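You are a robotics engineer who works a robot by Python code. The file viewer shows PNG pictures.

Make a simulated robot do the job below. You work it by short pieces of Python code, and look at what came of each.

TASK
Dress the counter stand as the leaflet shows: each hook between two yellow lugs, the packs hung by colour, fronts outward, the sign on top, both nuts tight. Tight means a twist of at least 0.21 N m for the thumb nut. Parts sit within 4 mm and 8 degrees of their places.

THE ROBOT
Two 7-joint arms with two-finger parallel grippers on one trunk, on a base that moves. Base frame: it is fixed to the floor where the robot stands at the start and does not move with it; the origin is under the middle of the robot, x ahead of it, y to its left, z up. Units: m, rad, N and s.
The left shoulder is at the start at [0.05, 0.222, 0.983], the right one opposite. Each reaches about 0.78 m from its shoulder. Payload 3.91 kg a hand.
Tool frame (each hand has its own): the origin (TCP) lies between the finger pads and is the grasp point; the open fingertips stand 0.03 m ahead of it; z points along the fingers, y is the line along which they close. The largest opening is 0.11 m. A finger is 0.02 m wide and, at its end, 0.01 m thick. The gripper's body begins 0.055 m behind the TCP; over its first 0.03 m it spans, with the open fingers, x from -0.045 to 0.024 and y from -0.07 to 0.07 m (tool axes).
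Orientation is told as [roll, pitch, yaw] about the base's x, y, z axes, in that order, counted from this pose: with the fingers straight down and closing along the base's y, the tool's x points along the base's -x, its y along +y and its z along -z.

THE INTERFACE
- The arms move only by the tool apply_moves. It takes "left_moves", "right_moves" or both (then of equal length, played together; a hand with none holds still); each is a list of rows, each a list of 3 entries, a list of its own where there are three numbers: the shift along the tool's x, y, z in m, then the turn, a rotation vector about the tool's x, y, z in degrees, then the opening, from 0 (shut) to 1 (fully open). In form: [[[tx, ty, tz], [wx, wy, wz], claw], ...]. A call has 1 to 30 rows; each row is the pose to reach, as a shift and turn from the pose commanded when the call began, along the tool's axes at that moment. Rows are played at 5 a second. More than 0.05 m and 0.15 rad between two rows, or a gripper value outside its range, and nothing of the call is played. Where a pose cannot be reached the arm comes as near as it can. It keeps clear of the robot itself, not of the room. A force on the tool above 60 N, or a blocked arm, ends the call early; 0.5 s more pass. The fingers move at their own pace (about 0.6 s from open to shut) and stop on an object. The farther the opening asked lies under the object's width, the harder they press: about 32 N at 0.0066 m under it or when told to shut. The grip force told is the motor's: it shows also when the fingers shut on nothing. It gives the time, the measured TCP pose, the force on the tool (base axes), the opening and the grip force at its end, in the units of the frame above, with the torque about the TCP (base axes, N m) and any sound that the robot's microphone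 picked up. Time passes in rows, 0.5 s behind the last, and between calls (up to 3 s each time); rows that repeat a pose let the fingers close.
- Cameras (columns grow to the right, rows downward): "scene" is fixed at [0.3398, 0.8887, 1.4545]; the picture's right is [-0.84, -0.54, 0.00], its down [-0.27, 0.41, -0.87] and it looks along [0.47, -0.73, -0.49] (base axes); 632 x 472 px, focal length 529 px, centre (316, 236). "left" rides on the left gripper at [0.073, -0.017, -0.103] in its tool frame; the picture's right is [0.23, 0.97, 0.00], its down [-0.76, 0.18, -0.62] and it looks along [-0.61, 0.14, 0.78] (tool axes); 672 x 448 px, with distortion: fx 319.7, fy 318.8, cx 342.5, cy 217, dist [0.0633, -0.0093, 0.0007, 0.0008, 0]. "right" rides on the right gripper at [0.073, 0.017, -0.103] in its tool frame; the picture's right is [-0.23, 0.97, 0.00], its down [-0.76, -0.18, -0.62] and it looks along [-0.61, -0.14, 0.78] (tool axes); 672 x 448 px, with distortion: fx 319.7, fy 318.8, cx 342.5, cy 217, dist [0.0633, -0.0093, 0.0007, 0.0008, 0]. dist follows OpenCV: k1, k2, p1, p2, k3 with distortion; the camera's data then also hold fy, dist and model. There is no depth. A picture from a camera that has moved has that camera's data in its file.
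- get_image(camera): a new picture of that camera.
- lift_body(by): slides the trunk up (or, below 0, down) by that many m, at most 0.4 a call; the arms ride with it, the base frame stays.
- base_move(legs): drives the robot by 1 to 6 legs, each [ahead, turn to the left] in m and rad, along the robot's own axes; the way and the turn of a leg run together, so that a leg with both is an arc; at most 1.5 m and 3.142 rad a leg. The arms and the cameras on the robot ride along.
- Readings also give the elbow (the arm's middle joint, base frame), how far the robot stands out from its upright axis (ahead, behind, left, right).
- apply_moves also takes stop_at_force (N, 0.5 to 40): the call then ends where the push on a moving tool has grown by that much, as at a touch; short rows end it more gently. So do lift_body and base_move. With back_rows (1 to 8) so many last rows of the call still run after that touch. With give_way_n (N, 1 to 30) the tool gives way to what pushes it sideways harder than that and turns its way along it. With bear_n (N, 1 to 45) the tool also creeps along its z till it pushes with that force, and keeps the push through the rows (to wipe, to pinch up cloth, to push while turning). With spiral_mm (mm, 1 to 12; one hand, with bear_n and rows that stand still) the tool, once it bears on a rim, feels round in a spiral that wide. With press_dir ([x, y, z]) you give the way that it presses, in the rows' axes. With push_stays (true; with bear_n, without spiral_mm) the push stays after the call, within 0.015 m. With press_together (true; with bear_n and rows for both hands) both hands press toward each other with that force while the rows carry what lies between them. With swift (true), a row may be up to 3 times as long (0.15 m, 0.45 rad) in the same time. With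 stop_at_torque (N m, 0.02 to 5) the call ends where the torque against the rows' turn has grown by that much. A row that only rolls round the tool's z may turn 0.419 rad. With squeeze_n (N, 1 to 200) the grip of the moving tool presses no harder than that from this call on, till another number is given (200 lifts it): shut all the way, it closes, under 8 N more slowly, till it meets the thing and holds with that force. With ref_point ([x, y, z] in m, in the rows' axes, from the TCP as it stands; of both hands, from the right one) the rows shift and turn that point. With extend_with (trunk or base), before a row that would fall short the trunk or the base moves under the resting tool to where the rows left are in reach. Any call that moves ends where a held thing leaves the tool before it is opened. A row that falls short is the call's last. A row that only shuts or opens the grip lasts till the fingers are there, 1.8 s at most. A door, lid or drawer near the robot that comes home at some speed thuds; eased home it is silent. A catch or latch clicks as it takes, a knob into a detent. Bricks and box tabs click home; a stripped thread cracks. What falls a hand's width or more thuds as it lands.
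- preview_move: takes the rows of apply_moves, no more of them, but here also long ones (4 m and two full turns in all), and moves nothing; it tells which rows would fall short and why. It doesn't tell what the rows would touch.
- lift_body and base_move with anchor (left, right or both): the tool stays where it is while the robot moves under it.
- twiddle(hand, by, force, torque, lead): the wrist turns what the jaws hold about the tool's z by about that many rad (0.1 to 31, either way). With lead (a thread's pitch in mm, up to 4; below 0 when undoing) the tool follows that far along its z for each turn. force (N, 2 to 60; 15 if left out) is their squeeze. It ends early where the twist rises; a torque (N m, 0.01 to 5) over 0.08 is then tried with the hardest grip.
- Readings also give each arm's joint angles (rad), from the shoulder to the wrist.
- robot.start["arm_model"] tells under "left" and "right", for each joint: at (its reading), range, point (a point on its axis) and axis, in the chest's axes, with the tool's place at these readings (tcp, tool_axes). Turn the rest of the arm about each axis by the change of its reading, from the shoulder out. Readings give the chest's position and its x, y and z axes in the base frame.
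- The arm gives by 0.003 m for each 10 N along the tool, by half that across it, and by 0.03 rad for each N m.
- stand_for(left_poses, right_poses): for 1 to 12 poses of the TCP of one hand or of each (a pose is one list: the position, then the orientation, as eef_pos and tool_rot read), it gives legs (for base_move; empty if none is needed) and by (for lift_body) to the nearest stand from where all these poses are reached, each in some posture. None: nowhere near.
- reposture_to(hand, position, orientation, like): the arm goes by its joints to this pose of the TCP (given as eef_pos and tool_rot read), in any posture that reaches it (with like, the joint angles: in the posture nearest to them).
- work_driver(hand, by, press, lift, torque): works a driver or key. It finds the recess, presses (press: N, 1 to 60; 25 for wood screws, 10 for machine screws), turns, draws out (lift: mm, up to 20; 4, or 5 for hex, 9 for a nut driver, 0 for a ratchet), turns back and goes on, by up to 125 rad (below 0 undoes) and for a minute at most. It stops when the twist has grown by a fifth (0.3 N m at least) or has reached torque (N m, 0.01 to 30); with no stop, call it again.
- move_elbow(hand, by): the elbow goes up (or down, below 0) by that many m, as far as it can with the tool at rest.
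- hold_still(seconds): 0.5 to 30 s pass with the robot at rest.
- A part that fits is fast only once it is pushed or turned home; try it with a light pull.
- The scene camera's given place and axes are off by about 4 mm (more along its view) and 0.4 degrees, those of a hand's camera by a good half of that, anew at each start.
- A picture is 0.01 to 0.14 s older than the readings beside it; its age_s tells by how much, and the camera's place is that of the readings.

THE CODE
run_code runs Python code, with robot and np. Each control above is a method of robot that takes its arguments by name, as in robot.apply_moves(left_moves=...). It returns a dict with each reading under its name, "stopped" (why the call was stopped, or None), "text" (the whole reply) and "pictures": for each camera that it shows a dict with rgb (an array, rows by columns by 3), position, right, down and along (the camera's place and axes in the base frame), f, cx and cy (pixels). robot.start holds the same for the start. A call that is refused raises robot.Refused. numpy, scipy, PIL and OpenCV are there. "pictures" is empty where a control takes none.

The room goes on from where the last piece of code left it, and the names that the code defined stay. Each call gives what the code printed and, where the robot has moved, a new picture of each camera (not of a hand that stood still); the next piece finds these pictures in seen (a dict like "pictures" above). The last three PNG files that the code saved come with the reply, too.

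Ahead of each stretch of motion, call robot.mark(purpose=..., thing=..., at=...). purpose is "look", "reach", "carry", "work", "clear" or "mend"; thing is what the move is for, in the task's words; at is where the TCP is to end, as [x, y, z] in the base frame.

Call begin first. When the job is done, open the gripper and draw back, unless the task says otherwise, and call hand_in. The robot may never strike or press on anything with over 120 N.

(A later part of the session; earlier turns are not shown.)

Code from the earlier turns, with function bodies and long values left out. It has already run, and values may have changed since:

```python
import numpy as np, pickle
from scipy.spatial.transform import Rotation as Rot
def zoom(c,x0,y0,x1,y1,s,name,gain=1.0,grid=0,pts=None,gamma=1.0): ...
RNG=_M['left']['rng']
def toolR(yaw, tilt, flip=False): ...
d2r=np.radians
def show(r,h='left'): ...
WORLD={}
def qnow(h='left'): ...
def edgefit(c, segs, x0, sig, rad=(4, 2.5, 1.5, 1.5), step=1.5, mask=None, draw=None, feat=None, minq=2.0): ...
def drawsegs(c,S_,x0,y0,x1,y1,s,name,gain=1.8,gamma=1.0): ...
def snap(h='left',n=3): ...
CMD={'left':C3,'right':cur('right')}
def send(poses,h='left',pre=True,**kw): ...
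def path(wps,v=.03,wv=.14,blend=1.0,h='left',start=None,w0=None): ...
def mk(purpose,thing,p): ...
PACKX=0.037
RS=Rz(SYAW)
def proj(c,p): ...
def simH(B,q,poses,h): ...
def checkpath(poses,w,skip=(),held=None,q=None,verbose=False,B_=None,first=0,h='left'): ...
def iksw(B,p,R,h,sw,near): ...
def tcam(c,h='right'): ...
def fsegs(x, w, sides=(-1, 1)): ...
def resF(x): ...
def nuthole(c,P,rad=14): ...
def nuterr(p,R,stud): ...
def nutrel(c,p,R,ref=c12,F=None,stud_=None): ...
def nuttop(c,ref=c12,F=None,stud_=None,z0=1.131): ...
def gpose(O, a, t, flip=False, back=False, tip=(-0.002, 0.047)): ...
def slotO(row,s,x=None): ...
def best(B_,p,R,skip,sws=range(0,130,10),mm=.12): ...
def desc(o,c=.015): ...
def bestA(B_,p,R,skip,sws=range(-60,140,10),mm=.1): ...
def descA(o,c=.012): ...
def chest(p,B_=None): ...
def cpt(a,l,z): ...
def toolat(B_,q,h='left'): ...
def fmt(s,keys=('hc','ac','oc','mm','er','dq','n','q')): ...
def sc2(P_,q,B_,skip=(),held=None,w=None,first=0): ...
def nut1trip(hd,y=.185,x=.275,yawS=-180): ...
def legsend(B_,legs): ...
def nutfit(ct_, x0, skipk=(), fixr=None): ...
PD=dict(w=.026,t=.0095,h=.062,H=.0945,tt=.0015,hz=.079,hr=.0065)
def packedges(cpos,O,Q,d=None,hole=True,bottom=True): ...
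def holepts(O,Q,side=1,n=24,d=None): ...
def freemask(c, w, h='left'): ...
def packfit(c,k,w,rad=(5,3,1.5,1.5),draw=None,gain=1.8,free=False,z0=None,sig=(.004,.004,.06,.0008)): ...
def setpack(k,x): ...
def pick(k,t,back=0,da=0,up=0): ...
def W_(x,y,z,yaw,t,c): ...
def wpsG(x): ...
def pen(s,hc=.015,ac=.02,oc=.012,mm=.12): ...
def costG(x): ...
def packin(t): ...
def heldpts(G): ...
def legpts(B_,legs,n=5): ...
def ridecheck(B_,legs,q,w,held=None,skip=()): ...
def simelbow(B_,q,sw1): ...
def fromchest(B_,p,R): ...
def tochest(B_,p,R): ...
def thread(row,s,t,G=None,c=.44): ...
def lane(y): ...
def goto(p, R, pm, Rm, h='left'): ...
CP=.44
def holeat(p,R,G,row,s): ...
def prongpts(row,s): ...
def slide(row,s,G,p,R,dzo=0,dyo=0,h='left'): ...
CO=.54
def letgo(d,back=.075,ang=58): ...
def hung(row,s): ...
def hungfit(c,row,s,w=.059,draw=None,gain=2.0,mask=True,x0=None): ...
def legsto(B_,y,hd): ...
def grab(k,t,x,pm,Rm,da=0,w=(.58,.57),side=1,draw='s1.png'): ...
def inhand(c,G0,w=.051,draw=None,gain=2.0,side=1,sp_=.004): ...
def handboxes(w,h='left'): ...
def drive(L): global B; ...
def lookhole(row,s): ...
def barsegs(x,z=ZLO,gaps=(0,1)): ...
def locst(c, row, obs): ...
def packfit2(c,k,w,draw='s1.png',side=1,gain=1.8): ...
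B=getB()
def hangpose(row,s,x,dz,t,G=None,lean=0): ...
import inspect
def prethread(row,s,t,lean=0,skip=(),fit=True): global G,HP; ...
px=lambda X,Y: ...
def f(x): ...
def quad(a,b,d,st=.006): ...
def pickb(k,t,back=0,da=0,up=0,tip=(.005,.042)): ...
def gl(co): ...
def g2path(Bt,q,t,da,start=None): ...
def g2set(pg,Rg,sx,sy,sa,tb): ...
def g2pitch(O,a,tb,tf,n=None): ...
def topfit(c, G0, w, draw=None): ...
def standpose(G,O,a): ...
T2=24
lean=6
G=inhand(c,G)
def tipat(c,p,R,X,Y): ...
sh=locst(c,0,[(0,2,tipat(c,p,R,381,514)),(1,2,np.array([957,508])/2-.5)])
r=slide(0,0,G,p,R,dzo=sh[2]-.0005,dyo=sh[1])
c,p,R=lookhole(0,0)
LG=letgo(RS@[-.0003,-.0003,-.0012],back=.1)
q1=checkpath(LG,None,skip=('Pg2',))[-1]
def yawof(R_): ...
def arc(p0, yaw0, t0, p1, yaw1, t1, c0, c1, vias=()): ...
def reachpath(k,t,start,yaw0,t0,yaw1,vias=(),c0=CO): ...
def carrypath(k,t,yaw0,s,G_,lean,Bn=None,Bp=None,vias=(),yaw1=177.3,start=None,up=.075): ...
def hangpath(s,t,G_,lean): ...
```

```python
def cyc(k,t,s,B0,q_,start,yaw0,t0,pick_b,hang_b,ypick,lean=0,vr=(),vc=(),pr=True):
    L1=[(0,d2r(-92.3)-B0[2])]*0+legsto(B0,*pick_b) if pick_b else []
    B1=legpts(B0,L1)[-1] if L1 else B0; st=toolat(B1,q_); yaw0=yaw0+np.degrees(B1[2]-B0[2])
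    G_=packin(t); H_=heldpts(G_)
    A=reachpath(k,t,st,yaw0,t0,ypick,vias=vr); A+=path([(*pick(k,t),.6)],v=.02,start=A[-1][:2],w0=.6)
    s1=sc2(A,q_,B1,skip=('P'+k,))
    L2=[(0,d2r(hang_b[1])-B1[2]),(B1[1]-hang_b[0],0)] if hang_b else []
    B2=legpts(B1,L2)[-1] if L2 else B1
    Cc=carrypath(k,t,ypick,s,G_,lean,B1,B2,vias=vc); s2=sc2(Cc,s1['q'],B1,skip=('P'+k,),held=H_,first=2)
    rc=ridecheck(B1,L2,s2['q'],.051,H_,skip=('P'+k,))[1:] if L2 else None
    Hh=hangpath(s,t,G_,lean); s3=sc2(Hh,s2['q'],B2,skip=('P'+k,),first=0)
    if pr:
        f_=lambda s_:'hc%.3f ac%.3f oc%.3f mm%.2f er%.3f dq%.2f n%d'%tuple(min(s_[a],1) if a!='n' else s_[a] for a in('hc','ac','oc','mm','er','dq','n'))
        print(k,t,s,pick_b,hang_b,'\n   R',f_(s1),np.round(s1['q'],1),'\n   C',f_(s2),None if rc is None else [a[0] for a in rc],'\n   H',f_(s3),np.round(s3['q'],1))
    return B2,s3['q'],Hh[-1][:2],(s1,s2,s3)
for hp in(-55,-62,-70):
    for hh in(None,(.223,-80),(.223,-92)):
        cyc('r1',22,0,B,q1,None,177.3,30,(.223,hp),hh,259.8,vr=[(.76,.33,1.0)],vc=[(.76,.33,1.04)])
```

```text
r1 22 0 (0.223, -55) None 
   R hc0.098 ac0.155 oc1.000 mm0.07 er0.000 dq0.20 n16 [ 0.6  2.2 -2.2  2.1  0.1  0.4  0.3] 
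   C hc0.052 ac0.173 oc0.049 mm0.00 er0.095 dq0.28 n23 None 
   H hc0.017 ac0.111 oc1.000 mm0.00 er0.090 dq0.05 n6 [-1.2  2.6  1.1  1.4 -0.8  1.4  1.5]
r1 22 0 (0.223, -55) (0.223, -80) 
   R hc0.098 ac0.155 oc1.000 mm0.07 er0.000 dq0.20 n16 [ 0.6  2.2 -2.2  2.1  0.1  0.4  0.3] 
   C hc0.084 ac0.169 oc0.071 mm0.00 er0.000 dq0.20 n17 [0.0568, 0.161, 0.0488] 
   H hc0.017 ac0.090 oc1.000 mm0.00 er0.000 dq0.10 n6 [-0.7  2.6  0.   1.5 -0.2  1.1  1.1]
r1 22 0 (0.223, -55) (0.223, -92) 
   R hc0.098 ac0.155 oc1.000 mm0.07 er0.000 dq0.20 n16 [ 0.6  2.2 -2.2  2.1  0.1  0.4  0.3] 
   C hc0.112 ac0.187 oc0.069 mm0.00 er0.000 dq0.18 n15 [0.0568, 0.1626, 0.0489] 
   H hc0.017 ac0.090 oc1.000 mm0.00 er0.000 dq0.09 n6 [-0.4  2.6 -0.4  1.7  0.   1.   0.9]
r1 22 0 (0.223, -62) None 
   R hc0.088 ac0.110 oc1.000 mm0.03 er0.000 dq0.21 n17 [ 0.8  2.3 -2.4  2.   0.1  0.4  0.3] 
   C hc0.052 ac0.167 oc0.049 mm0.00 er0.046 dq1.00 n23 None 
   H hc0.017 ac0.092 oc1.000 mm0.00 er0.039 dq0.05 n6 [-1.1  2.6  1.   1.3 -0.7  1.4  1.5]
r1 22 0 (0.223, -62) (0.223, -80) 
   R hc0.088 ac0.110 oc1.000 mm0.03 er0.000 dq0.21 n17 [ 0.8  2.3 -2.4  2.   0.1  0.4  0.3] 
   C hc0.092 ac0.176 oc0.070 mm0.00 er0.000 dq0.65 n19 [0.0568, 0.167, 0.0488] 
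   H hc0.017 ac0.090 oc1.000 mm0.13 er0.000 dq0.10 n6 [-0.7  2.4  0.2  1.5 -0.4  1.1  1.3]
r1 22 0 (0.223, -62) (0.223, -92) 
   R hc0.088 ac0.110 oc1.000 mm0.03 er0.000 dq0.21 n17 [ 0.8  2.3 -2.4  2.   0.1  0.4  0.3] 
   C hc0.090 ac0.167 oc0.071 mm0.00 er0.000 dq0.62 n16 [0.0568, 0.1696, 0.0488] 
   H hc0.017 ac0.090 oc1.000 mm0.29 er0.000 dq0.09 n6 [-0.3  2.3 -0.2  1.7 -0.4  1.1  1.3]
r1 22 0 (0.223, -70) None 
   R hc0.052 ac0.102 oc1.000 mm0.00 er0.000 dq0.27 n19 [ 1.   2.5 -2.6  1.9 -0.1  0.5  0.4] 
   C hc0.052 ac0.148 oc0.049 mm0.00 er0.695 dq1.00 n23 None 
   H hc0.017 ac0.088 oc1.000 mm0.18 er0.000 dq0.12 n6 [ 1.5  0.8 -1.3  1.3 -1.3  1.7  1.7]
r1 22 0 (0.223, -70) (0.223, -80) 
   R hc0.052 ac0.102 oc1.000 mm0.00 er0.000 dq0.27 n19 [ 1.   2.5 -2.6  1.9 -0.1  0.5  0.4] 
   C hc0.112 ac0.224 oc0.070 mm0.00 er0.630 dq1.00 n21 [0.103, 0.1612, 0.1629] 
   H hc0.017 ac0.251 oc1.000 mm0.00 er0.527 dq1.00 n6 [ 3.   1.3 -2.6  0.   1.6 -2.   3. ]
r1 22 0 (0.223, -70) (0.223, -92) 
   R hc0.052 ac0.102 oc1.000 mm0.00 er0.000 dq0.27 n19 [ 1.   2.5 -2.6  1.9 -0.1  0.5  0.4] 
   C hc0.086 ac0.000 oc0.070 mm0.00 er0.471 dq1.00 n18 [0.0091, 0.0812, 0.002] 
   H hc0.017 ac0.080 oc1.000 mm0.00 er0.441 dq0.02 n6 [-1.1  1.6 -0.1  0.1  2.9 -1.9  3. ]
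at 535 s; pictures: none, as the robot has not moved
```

```python
for hp in(-38,-46,-54):
    for t in(20,30):
        cyc('r1',t,0,B,q1,None,177.3,30,(.223,hp),(.223,-92),259.8,vr=[(.78,.4,1.0)],vc=[(.76,.42,1.04)])
print(RNG)
```

```text
r1 20 0 (0.223, -38) (0.223, -92) 
   R hc0.099 ac0.206 oc1.000 mm0.15 er0.000 dq0.23 n12 [-0.   2.1 -1.3  2.2 -0.   0.2  0.7] 
   C hc0.112 ac0.227 oc0.073 mm0.06 er0.000 dq0.19 n11 [0.0566, 0.1608, 0.0489] 
   H hc0.017 ac0.086 oc1.000 mm0.00 er0.000 dq0.09 n6 [-0.4  2.6 -0.4  1.7 -0.   1.   1. ]
r1 30 0 (0.223, -38) (0.223, -92) 
   R hc0.097 ac0.197 oc1.000 mm0.25 er0.000 dq0.22 n12 [ 0.2  2.  -1.5  2.1  0.1  0.4  0.5] 
   C hc0.111 ac0.215 oc0.068 mm0.18 er0.000 dq0.20 n12 [0.0573, 0.145, 0.0488] 
   H hc0.017 ac0.107 oc1.000 mm0.14 er0.000 dq0.10 n6 [-0.4  2.4 -0.4  1.6  0.   1.2  0.9]
r1 20 0 (0.223, -46) (0.223, -92) 
   R hc0.099 ac0.206 oc1.000 mm0.12 er0.000 dq0.19 n14 [ 0.3  2.1 -1.7  2.2  0.1  0.2  0.5] 
   C hc0.112 ac0.226 oc0.071 mm0.04 er0.000 dq0.16 n13 [0.0566, 0.1598, 0.0489] 
   H hc0.017 ac0.086 oc1.000 mm0.00 er0.000 dq0.09 n6 [-0.4  2.6 -0.4  1.7 -0.   1.   1. ]
r1 30 0 (0.223, -46) (0.223, -92) 
   R hc0.097 ac0.197 oc1.000 mm0.22 er0.000 dq0.19 n14 [ 0.4  2.1 -1.9  2.   0.2  0.5  0.3] 
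   C hc0.112 ac0.216 oc0.071 mm0.13 er0.000 dq0.18 n13 [0.0573, 0.1452, 0.0488] 
   H hc0.017 ac0.107 oc1.000 mm0.12 er0.000 dq0.10 n6 [-0.5  2.4 -0.4  1.6  0.   1.2  0.9]
r1 20 0 (0.223, -54) (0.223, -92) 
   R hc0.099 ac0.166 oc1.000 mm0.08 er0.000 dq0.20 n15 [ 0.6  2.2 -2.1  2.1  0.1  0.3  0.3] 
   C hc0.112 ac0.196 oc0.071 mm0.01 er0.000 dq0.14 n15 [0.0566, 0.1588, 0.0489] 
   H hc0.017 ac0.086 oc1.000 mm0.00 er0.000 dq0.09 n6 [-0.4  2.6 -0.4  1.7 -0.   1.   1. ]
r1 30 0 (0.223, -54) (0.223, -92) 
   R hc0.097 ac0.164 oc1.000 mm0.18 er0.000 dq0.19 n16 [ 0.6  2.2 -2.2  2.   0.3  0.6  0.2] 
   C hc0.111 ac0.182 oc0.071 mm0.10 er0.000 dq0.16 n15 [0.0573, 0.1456, 0.0488] 
   H hc0.017 ac0.107 oc1.000 mm0.09 er0.000 dq0.10 n6 [-0.5  2.5 -0.4  1.6  0.1  1.2  0.9]
[[-1.1519  2.9671]
 [-0.4014  2.5656]
 [-2.5656  2.5656]
 [ 0.0349  2.5133]
 [-2.8623  2.8623]
 [-2.0071  2.0071]
 [-3.002   3.002 ]]
at 535 s; pictures: none, as the robot has not moved
```

```python
CO=.525
def backoff(p1,R_,back=.075):
    v=RS@[1,0,.12]; return path([(p1+v*.03,R_,CO),(p1+v*back,R_,CO)],v=[.018,.03],start=(p1,R_),w0=CO)
B2,q2,e2,_=cyc('r1',30,0,B,q1,None,177.3,30,(.223,-48),(.223,-92.3),259.8,vr=[(.78,.4,1.0)],vc=[(.76,.42,1.04)])
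keepW=dict(WORLD); WORLD['Pr1']=hung(1,0)
bo=backoff(*e2); q3=simH(B2,q2,bo,'left')[-1]
YP={'y1':74.6,'r2':66.5,'y2':.8}
for k in('y1','r2'):
  for t in(20,30):
    for pb,hb in((None,None),(None,(.1,-92.3))):
        cyc(k,t,1 if k=='y1' else 3,B2,q3,None,177.3,30,pb,hb,YP[k],vr=[(.79,-.03,1.04)],vc=[(.79,-.03,1.06)])
WORLD.clear(); WORLD.update(keepW)
```

```text
r1 30 0 (0.223, -48) (0.223, -92.3) 
   R hc0.097 ac0.197 oc1.000 mm0.21 er0.000 dq0.20 n14 [ 0.5  2.1 -2.   2.   0.2  0.5  0.3] 
   C hc0.112 ac0.217 oc0.073 mm0.13 er0.000 dq0.18 n13 [0.0573, 0.1456, 0.0488] 
   H hc0.017 ac0.107 oc1.000 mm0.11 er0.000 dq0.10 n6 [-0.4  2.5 -0.4  1.6  0.1  1.2  0.9]
y1 20 1 None None 
   R hc0.020 ac0.125 oc1.000 mm0.16 er0.000 dq0.12 n17 [-0.4  2.2 -1.1  2.1 -1.5  0.4 -0.1] 
   C hc0.026 ac0.137 oc0.039 mm0.11 er0.000 dq0.13 n16 None 
   H hc0.006 ac0.086 oc1.000 mm0.00 er0.000 dq0.11 n6 [-0.6  2.6 -0.2  1.4  0.   1.1  1. ]
y1 20 1 None (0.1, -92.3) 
   R hc0.020 ac0.125 oc1.000 mm0.16 er0.000 dq0.12 n17 [-0.4  2.2 -1.1  2.1 -1.5  0.4 -0.1] 
   C hc0.027 ac0.147 oc0.038 mm0.11 er0.000 dq0.12 n16 [0.0502, 0.1411, 0.0483] 
   H hc0.006 ac0.086 oc1.000 mm0.00 er0.000 dq0.09 n6 [-0.2  2.6 -0.6  1.9 -0.1  1.   0.9]
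y1 30 1 None None 
   R hc0.020 ac0.093 oc1.000 mm0.21 er0.000 dq0.12 n17 [-0.6  2.1 -0.9  2.  -1.4  0.6 -0. ] 
   C hc0.028 ac0.118 oc0.039 mm0.19 er0.000 dq0.14 n16 None 
   H hc0.006 ac0.103 oc1.000 mm0.06 er0.000 dq0.14 n6 [-0.7  2.5 -0.2  1.3  0.2  1.3  0.9]
y1 30 1 None (0.1, -92.3) 
   R hc0.020 ac0.093 oc1.000 mm0.21 er0.000 dq0.12 n17 [-0.6  2.1 -0.9  2.  -1.4  0.6 -0. ] 
   C hc0.028 ac0.126 oc0.038 mm0.21 er0.000 dq0.13 n16 [0.051, 0.1333, 0.0483] 
   H hc0.006 ac0.107 oc1.000 mm0.07 er0.000 dq0.10 n6 [-0.3  2.5 -0.6  1.8  0.1  1.1  0.8]
r2 20 3 None None 
   R hc0.010 ac0.116 oc1.000 mm0.00 er0.002 dq0.44 n18 [-0.1  2.1 -1.4  2.4 -2.3  0.5  0.5] 
   C hc0.022 ac0.083 oc0.007 mm0.00 er0.172 dq1.00 n21 None 
   H hc0.017 ac0.110 oc1.000 mm0.00 er0.201 dq1.00 n6 [-1.2  2.6 -2.5  0.   2.8  1.8  1.1]
r2 20 3 None (0.1, -92.3) 
   R hc0.010 ac0.116 oc1.000 mm0.00 er0.002 dq0.44 n18 [-0.1  2.1 -1.4  2.4 -2.3  0.5  0.5] 
   C hc0.021 ac0.124 oc0.004 mm0.03 er0.000 dq0.61 n18 [0.0499, 0.0828, 0.048] 
   H hc0.017 ac0.086 oc1.000 mm0.00 er0.000 dq0.12 n6 [-0.7  2.6 -0.2  1.3  0.   1.2  1.1]
r2 30 3 None None 
   R hc0.007 ac0.082 oc1.000 mm0.03 er0.000 dq0.31 n18 [-0.5  2.1 -1.   2.3 -2.2  0.6  0.6] 
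   C hc0.018 ac0.088 oc0.007 mm0.00 er0.222 dq1.00 n21 None 
   H hc0.017 ac0.111 oc1.000 mm0.00 er0.214 dq0.30 n6 [-1.2  2.6 -2.6  0.   2.9  2.   1.2]
r2 30 3 None (0.1, -92.3) 
   R hc0.007 ac0.082 oc1.000 mm0.03 er0.000 dq0.31 n18 [-0.5  2.1 -1.   2.3 -2.2  0.6  0.6] 
   C hc0.018 ac0.102 oc0.009 mm0.03 er0.000 dq0.56 n17 [0.0508, 0.0528, 0.048] 
   H hc0.017 ac0.069 oc1.000 mm0.02 er0.000 dq0.17 n6 [-0.8  2.6 -0.2  1.2  0.2  1.3  0.9]
at 535 s; pictures: none, as the robot has not moved
```

```python
LG=letgo(RS@[-.0003,-.0002,-.0013],back=.1)
mk('clear','green pack',LG[-1][0])
r=send(LG); show(r)
c,p,R=snap('left',6)
for s_i in(0,1,2): hungfit(c,0,s_i,draw='s1.png' if s_i==0 else None)
zoom(c,0,0,672,448,2,'s2.png',gain=1.8,pts=proj(c,np.vstack([prongpts(0,k) for k in range(4)])))
print(ridecheck(B,[(0,d2r(-48)-B[2])],qnow(),CO*.11))
```

```text
stop None | pos [0.7649, -0.1695, 1.0042] rot [0.003, -0.53, 3.097] F [0.0, 0.3, 0.2] T [0.02, -0.02, -0.03] w 0.0582 0.1 q [-0.705, 2.187, -0.262, 1.248, -0.096, 1.246, 0.805] elb [0.7369, 0.0331, 1.3315]
    left joints allow a turn about the tool's z of : [4.189, -2.618]
hung 0 0 mm [3.3 0.2 1.1] deg [-0.3  3.1  1.3] 0.41 181
hung 0 1 mm [ 2.  -1.  -0.4] deg [ 1.6 -0.6  0.5] 0.35 192
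hung 0 2 mm [-0.1 -1.2 -0.9] deg [ 0.1 -0.5  0.4] 0.22 228
((np.float64(0.2773), np.float64(0.2229), np.float64(-0.8377580409572782), 1.2141), (0.0332, 'leaf', 'cam'), (0.0849, 'leaf', 'fore'), (9,))
at 537 s; pictures: scene, left, s1.png, s2.png
```

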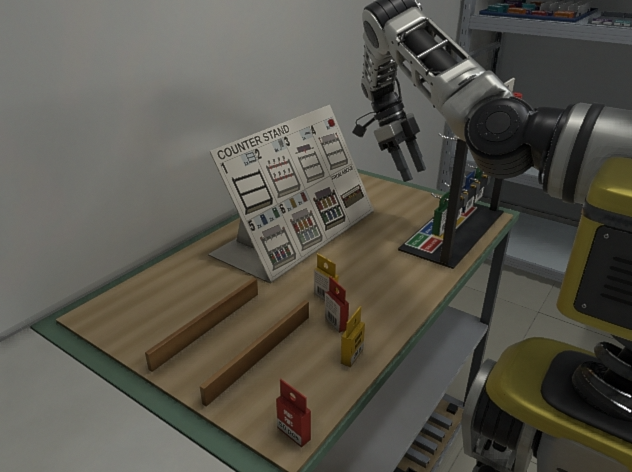

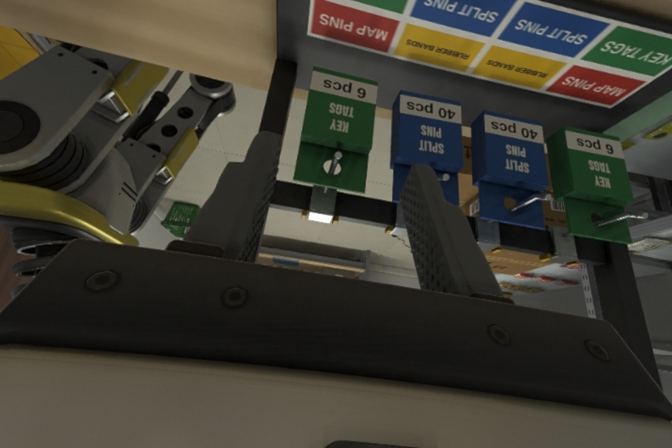

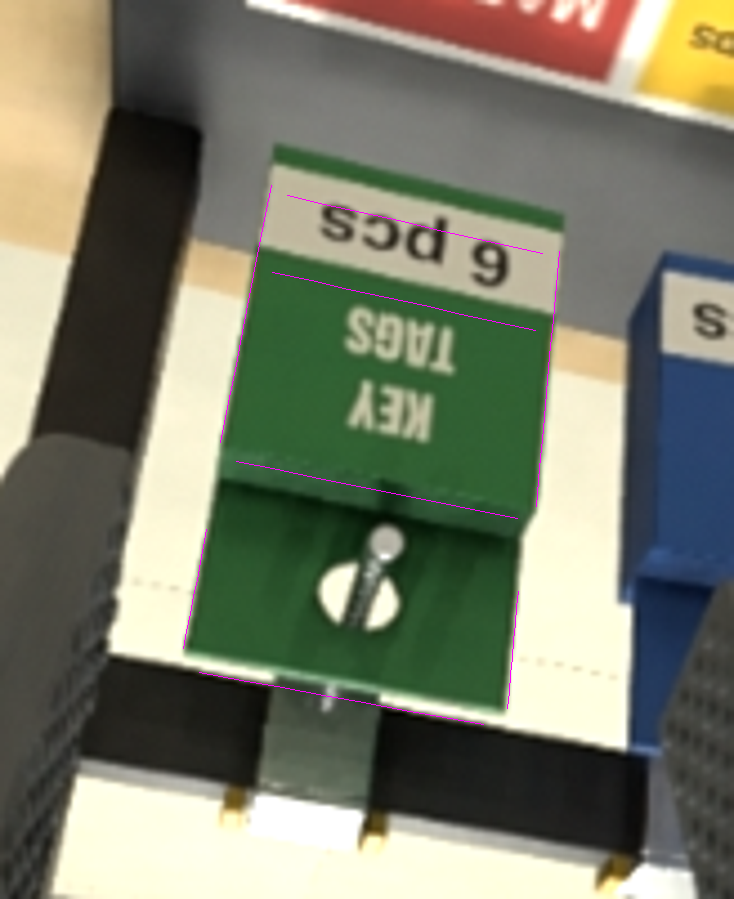

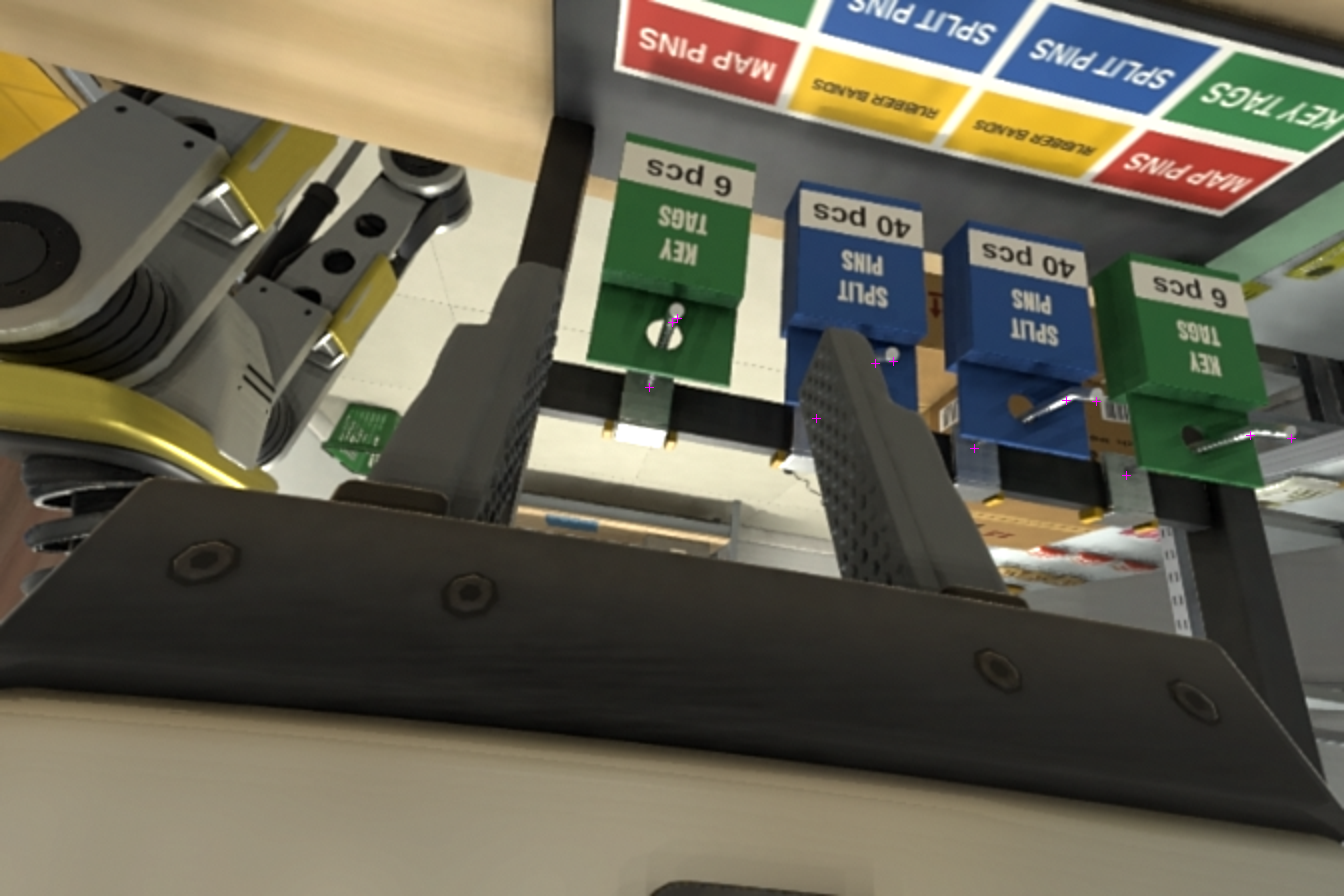

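```python
src=inspect.getsource(hungfit); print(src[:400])
def hungfit2(c,row,s,draw=None,w=None,gain=1.8):
    w=CO*.11-.002 if w is None else w; O0=slotO(row,s)+[0,0,PD['hz']]
    def pose(x): Q=RS@Rot.from_rotvec(x[3:]).as_matrix(); return O0+RS@x[:3]-Q@[0,0,PD['hz']],Q
    def sg(x):
        O,Q=pose(x); f=lambda *v:O+Q@np.array(v); t,w_,h,H,tt=PD['t'],PD['w'],PD['h'],PD['H'],PD['tt']
        return [(f(t,s_*w_,.003),f(t,s_*w_,.059),0) for s_ in(1,-1)]+[(f(t,-w_+.003,z),f(t,w_-.003,z),0) for z in(PD['b0'],PD['b1'])]+[(f(-tt,-w_+.003,H),f(-tt,w_-.003,H),0)]+[(f(tt,s_*w_,h+.008),f(tt,s_*w_,H-.002),0) for s_ in(1,-1)]
    res=[]; m=freemask(c,w)
    for dx in(-.003,0,.003,.006):
        for dz in(-.002,0,.002):
            x0=np.array([dx,0,dz,0,0,0])
            try:
                x,info=edgefit(c,lambda x:sg(x+x0),np.zeros(6),[.004,.003,.002,.04,.03,.06],rad=(2.5,1.5,1.5),mask=m,minq=1.0)
                res.append((sum(n for j,n,m_ in info['per'] if abs(m_)<.6)-150*info['rms'],x+x0,info))
            except Exception as e: pass
    _,x,info=max(res,key=lambda a:a[0])
    if draw:
        U=proj(c,np.array([s_[i] for s_ in sg(x) for i in(0,1)])); x0,y0=np.clip(U.min(0)-40,0,[600,380]).astype(int); x1,y1=np.clip(U.max(0)+40,[x0+50,y0+50],[672,448]).astype(int)
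        drawsegs(c,sg(x),x0,y0,x1,y1,min(8,900/max(x1-x0,y1-y0)),draw,gain=gain)
    print('hung',row,s,'mm',np.round(x[:3]*1000,1),'deg',np.round(np.degrees(x[3:]),1),info['rms'],info['n']); return x
c,p,R=snap('left',8)
for s_i in range(4): hungfit2(c,0,s_i,draw='s1.png' if s_i==0 else None)
sh=locst(c,0,[(0,2,np.array([677,311])/2-.5),(1,2,np.array([892,355])/2-.5),(3,2,np.array([1290,432])/2-.5)])
```

```text
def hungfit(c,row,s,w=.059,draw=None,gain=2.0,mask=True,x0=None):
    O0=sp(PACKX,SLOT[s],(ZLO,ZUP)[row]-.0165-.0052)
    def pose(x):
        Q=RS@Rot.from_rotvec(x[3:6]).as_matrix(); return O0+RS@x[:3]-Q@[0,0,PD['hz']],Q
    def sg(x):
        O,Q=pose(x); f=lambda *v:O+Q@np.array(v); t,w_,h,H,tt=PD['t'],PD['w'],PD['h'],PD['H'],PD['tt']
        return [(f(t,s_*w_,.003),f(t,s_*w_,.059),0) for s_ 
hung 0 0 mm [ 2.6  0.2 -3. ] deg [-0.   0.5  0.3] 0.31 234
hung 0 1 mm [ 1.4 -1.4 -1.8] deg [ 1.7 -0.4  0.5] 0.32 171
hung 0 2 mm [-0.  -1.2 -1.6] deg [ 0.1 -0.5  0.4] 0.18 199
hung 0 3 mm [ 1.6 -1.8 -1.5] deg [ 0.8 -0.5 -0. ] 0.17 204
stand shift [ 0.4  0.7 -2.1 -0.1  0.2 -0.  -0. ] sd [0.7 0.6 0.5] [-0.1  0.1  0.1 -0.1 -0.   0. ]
at 537 s; pictures: s1.png
```

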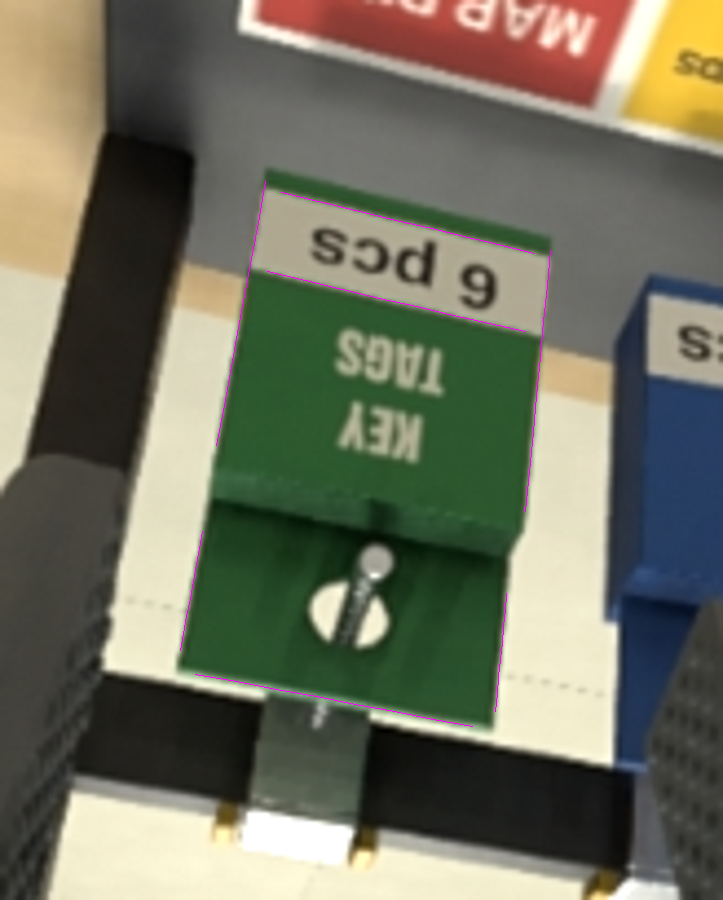

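```python
TU=30; k='r1'
mk('reach','red pack',pick(k,TU)[0])
B0_=B; r=drive([(0,d2r(-48)-B[2])]); assert not r['stopped']
A=reachpath(k,TU,CMD['left'],177.3+np.degrees(B[2]-B0_[2]),30,259.8,vias=[(.78,.41,1.0)])
checkpath(A,None); s_=sc2(A,qnow(),B); print(fmt(s_)); assert s_['hc']>.005 and s_['ac']>.04 and s_['er']<.002
r=send(A); show(r)
c,p,R=snap('left',6); x=packfit2(c,k,.066)
```

```text
left cmd vs read (array([-1.8,  0.6,  0.4]), array([-4.3,  0.5,  1.5]))
right cmd vs read (array([ 0.2, -1.4, -1.8]), array([-0.9,  1. ,  1.7]))
None [ 0.277  0.223 -0.828  1.214] -47.4 539.6
rows 11 hand (0.0201, 'Pr1', 'tip+', 10) arm (0.1886, 'Pr1', 'fore', 10) held (9,) margin 0.21 short 0.000 end sw 7 [ 0.37  2.26 -1.88  2.01  0.18  0.67  0.31]
{'hc': 0.02, 'ac': 0.189, 'oc': 9, 'mm': 0.21, 'er': 0.0, 'dq': 0.194, 'n': 11, 'q': [0.368, 2.258, -1.885, 2.014, 0.182, 0.674, 0.309]}
stop None | pos [0.6602, 0.497, 0.9325] rot [0.003, -0.528, -1.752] F [0.2, 0.5, -0.3] T [-0.03, -0.01, 0.02] w 0.066 0.1 q [0.374, 2.255, -1.888, 2.019, 0.182, 0.667, 0.305] elb [0.6071, 0.5525, 1.3746]
    left joints allow a turn about the tool's z of : [4.189, -3.316]
r1 [ -0.2  -0.8 -16.2   0.4] {'n': 240, 'rms': 0.38, 'per': [(0, 50, -0.09), (1, 23, 0.11), (2, 45, 0.09), (3, 23, -0.07), (4, 49, 0.15), (5, 32, -0.8), (6, 18, 0.34)]}
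at 542 s; pictures: scene, right, left, s1.png
```

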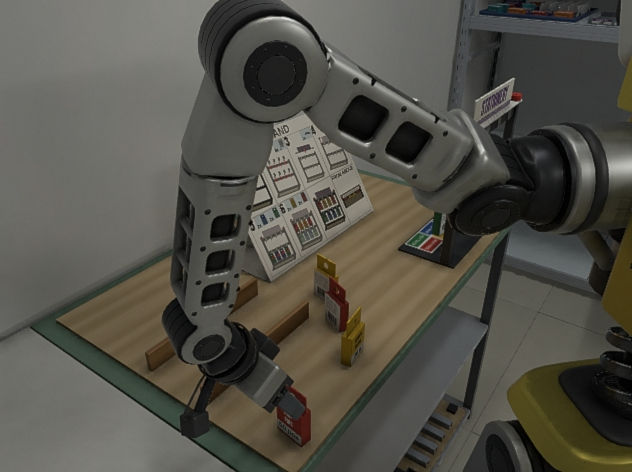

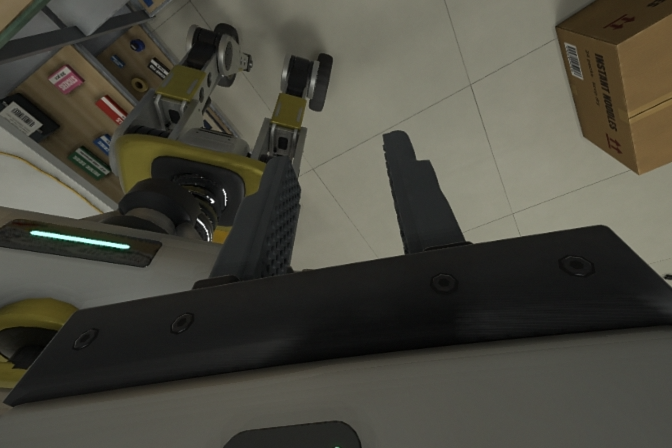

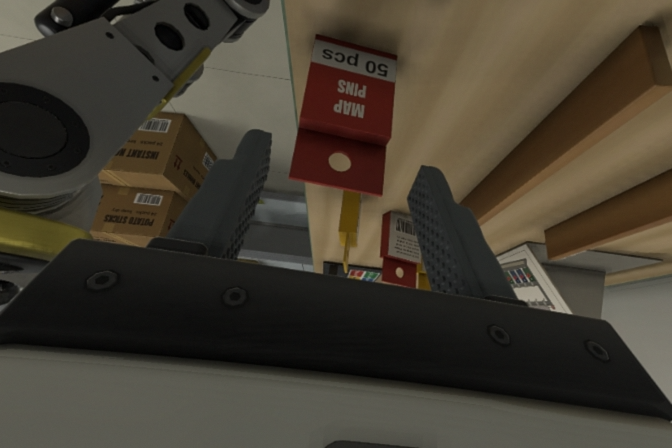

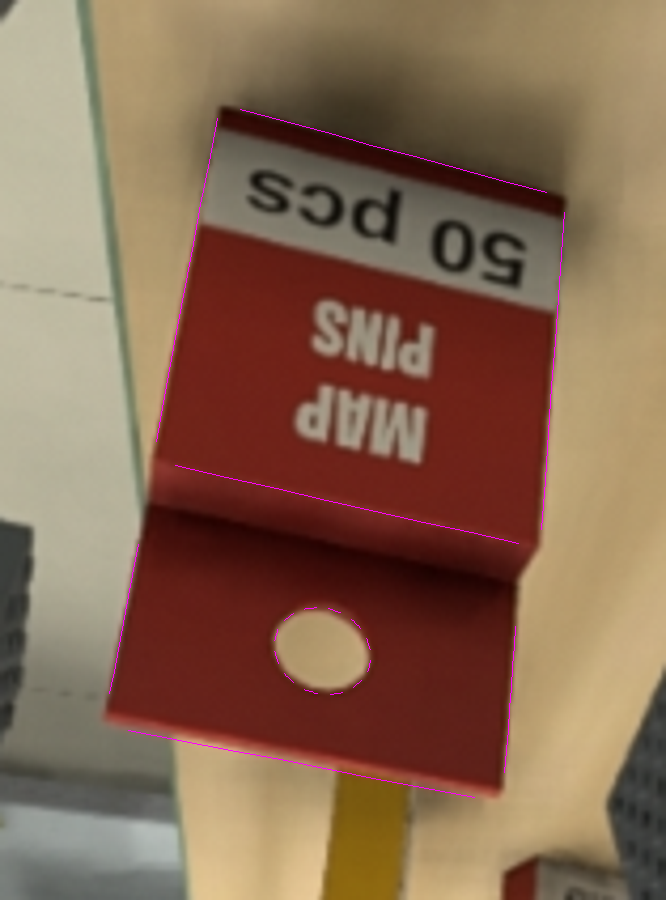

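```python
G=grab(k,TU,x,p,R); HP=heldpts(G)
L=[(0,d2r(-92.3)-B[2])]; Bp=legpts(B,L)[-1]
Cc=carrypath(k,TU,yawof(CMD['left'][1])%360,0,G,0,B,Bp,vias=[(.77,.41,1.04)],start=CMD['left'])
qs=checkpath(Cc,None,held=HP,first=2); print(ridecheck(B,L,qs[-1],.051,HP)); checkpath(hangpath(0,TU,G,0),None,q=qs[-1],B_=Bp);
```

```text
rows 4 hand (0.0985, 'raila', 'fin+', 3) arm (0.197, 'raila', 'fore', 3) held (9,) margin 0.35 short 0.000 end sw 9 [ 0.44  2.1  -1.92  2.02  0.21  0.5   0.28]
stop None | pos [0.655, 0.4687, 0.8821] rot [-0.006, -0.523, -1.758] F [-0.2, 0.6, -0.6] T [0.03, -0.01, 0.01] w 0.0509 12.2 q [0.438, 2.094, -1.922, 2.026, 0.22, 0.496, 0.276] elb [0.6263, 0.5656, 1.3321]
    left joints allow a turn about the tool's z of : [4.363, -3.316]
in hand [-1.7 -0.1 -0.3 -5.1 -2.   0.1 -0.  -0.3 -0.1] 0.32 329
rows 13 hand (0.1258, 'raila', 'tip+', 2) arm (0.1975, 'wall', 'fore', 12) held (0.0729, 'table', 2) margin 0.14 short 0.000 end sw 21 [-0.57  2.31 -0.41  1.18  0.    1.44  0.79]
((np.float64(0.2768), np.float64(0.2226), np.float64(-1.610938899590766), 1.2141), (0.0579, 'Ha0', 'tip-'), (0.1448, 'leaf', 'fore'), (0.0484, 'Ha0'))
rows 6 hand (0.019, 'frame', 'tip-', 5) arm (0.1089, 'sign', 'fore', 5) held (9,) margin 0.12 short 0.000 end sw 21 [-0.45  2.44 -0.41  1.58  0.04  1.17  0.89]
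at 544 s; pictures: scene, left, s1.png
```

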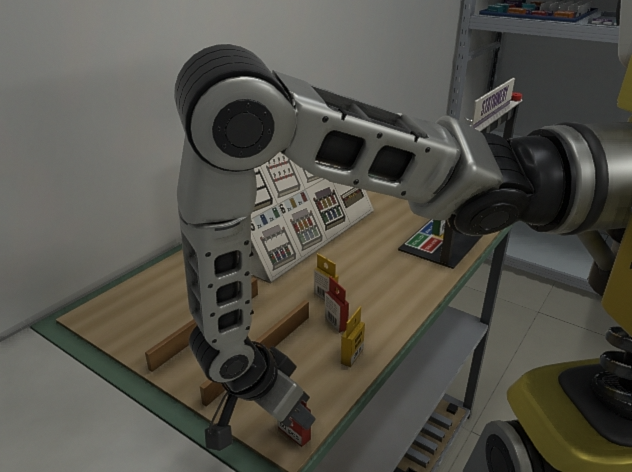

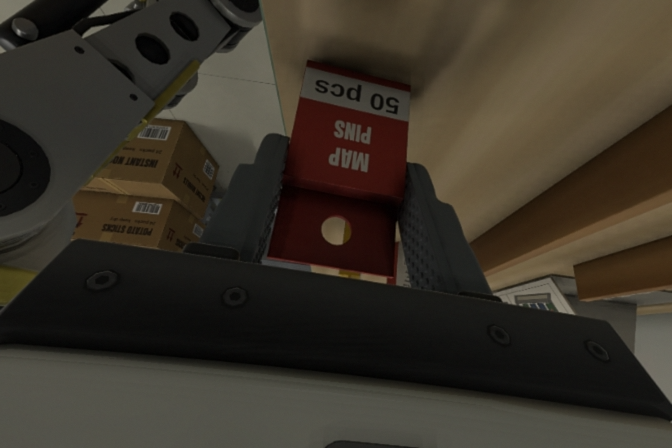

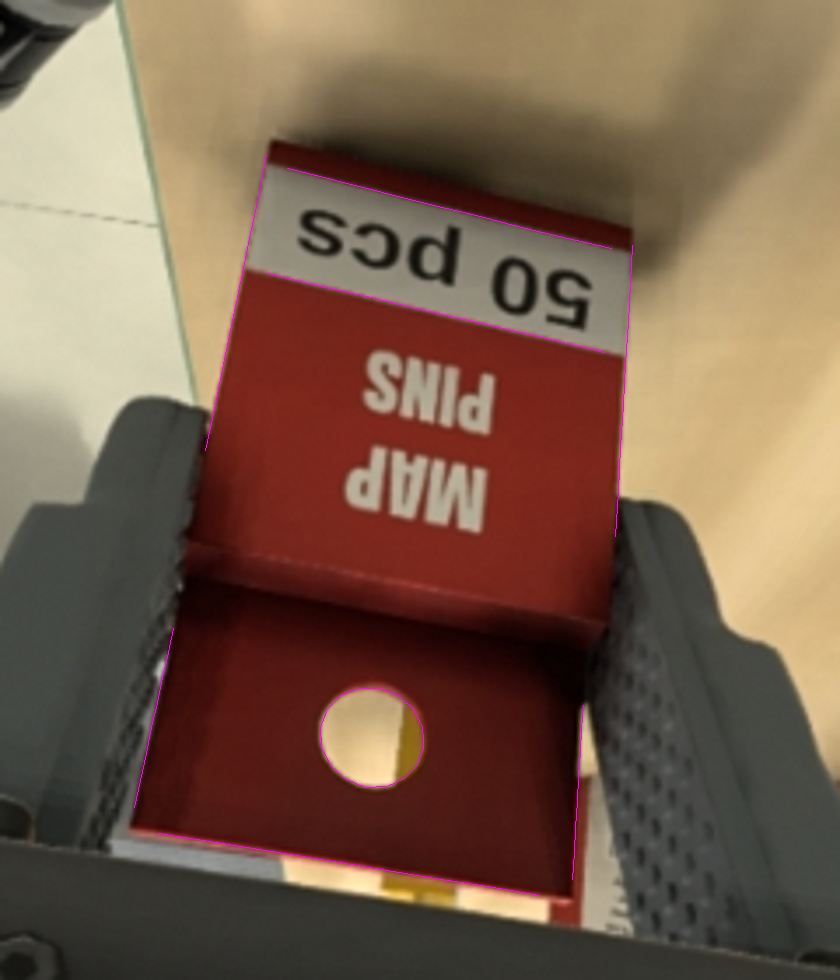

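```python
mk('carry','red pack',hangpose(1,0,PACKX,-.003,TU,G,0)[0])
r=send(Cc); show(r)
rc=ridecheck(B,L,qnow(),.051,HP); print(rc)
assert not r['stopped'] and rc[1][0]>.03 and rc[2][0]>.04 and rc[3][0]>.025
r=drive(L); assert not r['stopped']
c,p,R=prethread(1,0,TU,0)
```

```text
stop None | pos [0.9079, 0.2963, 1.0829] rot [-0.001, -0.527, -2.404] F [0.3, 0.2, -0.6] T [0.0, -0.02, -0.04] w 0.0509 12.0 q [-0.553, 2.295, -0.396, 1.196, -0.03, 1.422, 0.806] elb [0.7217, 0.4034, 1.3694]
    left joints allow a turn about the tool's z of : [4.189, -2.443]
((np.float64(0.2768), np.float64(0.2226), np.float64(-1.610938899590766), 1.2141), (0.0572, 'Ha0', 'tip+'), (0.1438, 'leaf', 'fore'), (0.047, 'Ha0'))
left cmd vs read (array([-1.6,  1.4, -2.4]), array([-5. ,  2.7,  3.4]))
right cmd vs read (array([-0.8, -0. , -0.7]), array([-0.8,  0.5, -2.8]))
None [ 0.277  0.223 -1.616  1.214] -92.6 549.8
in hand [ 0.4  0.1  0.3  0.6 -2.   0.1 -0.1 -0.5  0.5] 0.2 311
rows 3 hand (0.0278, 'Ha0', 'tip-', 2) arm (0.1506, 'sign', 'fore', 2) held (0.0127, 'Ha0', 2) margin 0.21 short 0.000 end sw 23 [-0.48  2.36 -0.41  1.37 -0.02  1.32  0.86]
stop None | pos [0.7351, -0.1705, 1.0802] rot [-0.001, -0.527, 3.092] F [0.1, 0.7, 0.4] T [-0.01, 0.02, -0.01] w 0.0509 11.9 q [-0.463, 2.334, -0.4, 1.384, -0.047, 1.306, 0.876] elb [0.7101, 0.0481, 1.3857]
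    left joints allow a turn about the tool's z of : [4.363, -2.269]
(array([85.9,  0.5,  4.4]), array([-0.2,  0. , -0.2])) (0.15, 'sign', 'fore')
at 551 s; pictures: scene, right, left, s1.png, s2.png
```

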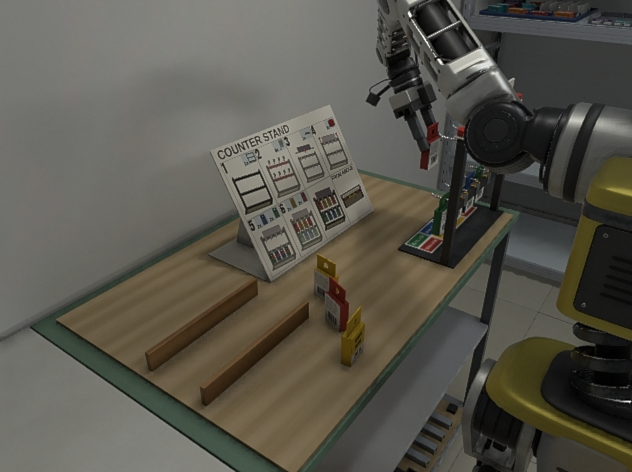

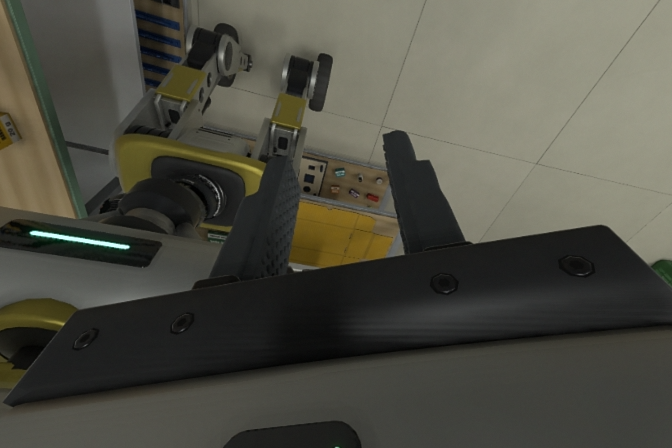

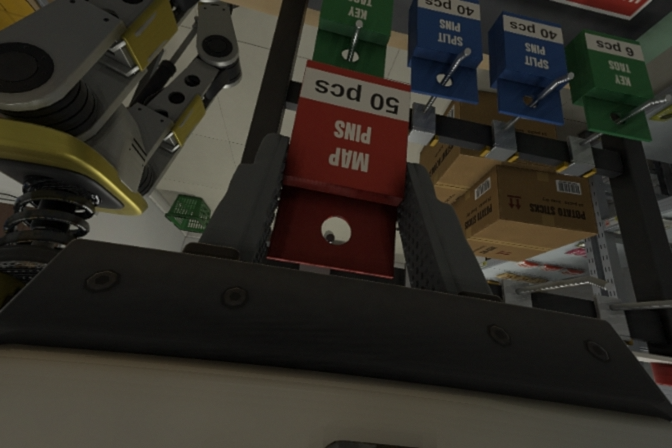

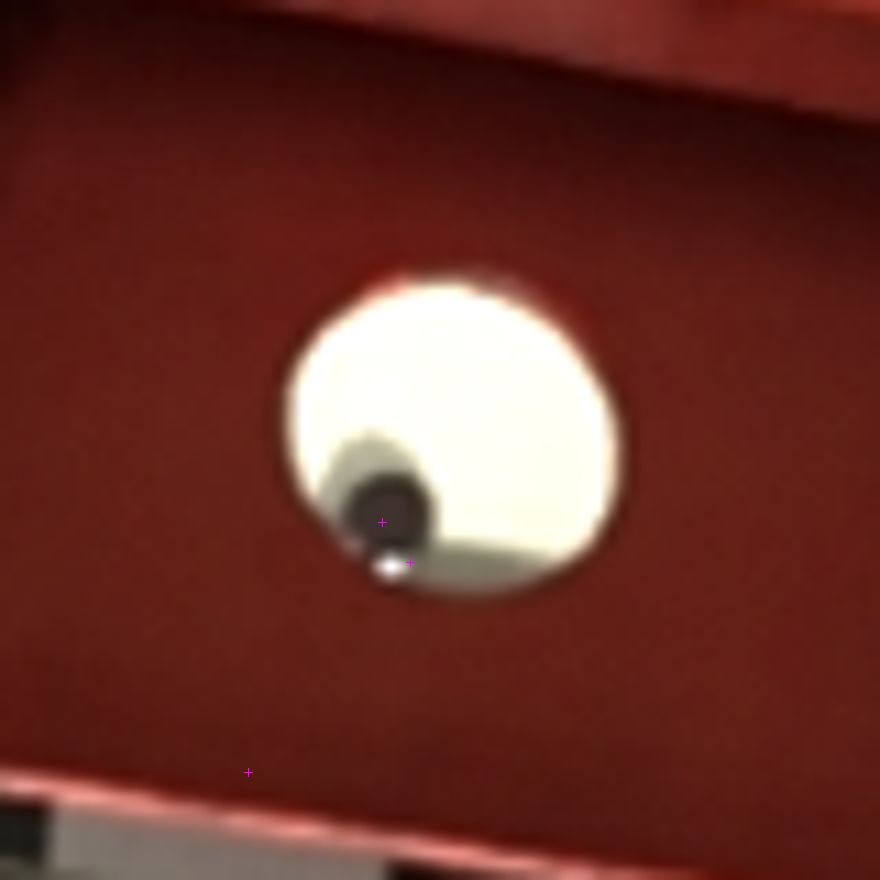

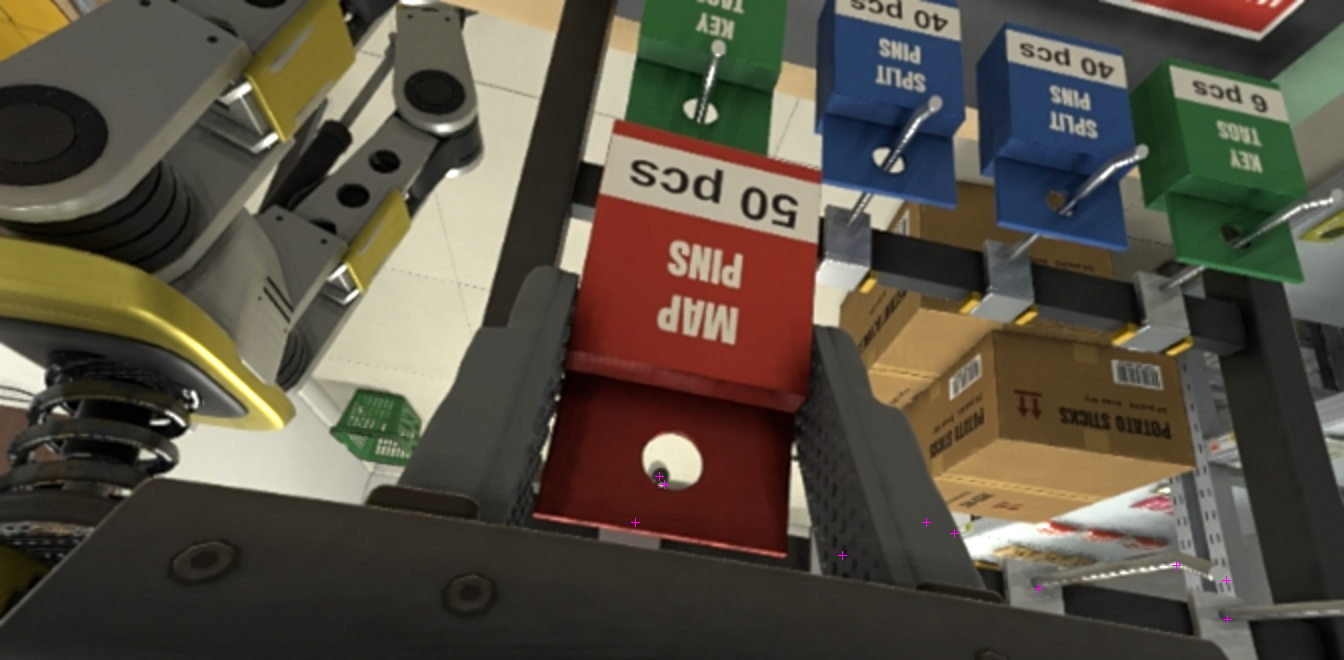

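```python
sh=locst(c,1,[(0,2,tipat(c,p,R,388,516)),(2,2,np.array([1219,573])/2-.5),(2,0,np.array([1040,584])/2-.5)])
locst(c,0,[(i,2,np.array(u_)/2-.5) for i,u_ in enumerate([(718,48),(935,103),(1141,152),(1337,198)])])
for s_i in(1,2,3): hungfit2(c,0,s_i,w=.05)
assert np.abs(sh).max()<.0035
r=slide(1,0,G,p,R,dzo=sh[2]-.0005,dyo=sh[1]); show(r)
c,p,R=lookhole(1,0)
```

```text
stand shift [-2.  -0.1 -2.3  0.9  0.  -0.9  0. ] sd [0.8 0.6 0.3] [ 0.2  0.5  0.8 -0.1 -1.5 -0.6]
stand shift [-0.5  1.5 -0.8 -0.1  0.2 -0.1 -0. ] sd [0.6 0.6 0.8] [-0.1  0.1  0.   0.4 -0.1  0.2  0.2 -0.8]
hung 0 1 mm [ 1.7  0.1 -1.1] deg [1.  0.4 1. ] 0.29 169
hung 0 2 mm [-1.4 -0.9 -2.2] deg [-0.3 -0.4  0.9] 0.2 186
hung 0 3 mm [ 0.2 -1.9 -2.3] deg [ 0.7 -0.4 -0.1] 0.2 192
stop None | pos [0.6855, -0.1681, 1.0721] rot [-0.003, -0.527, 3.092] F [-0.4, 0.3, -0.4] T [0.0, -0.01, 0.03] w 0.0509 11.5 q [-0.391, 2.328, -0.335, 1.58, -0.124, 1.166, 1.011] elb [0.7145, 0.0578, 1.3928]
    left joints allow a turn about the tool's z of : [4.538, -2.269]
(array([37.2, -0.1, -5.3]), array([-0.1,  0. , -0.3])) (0.1086, 'sign', 'fore')
at 553 s; pictures: scene, left, s1.png, s2.png
```

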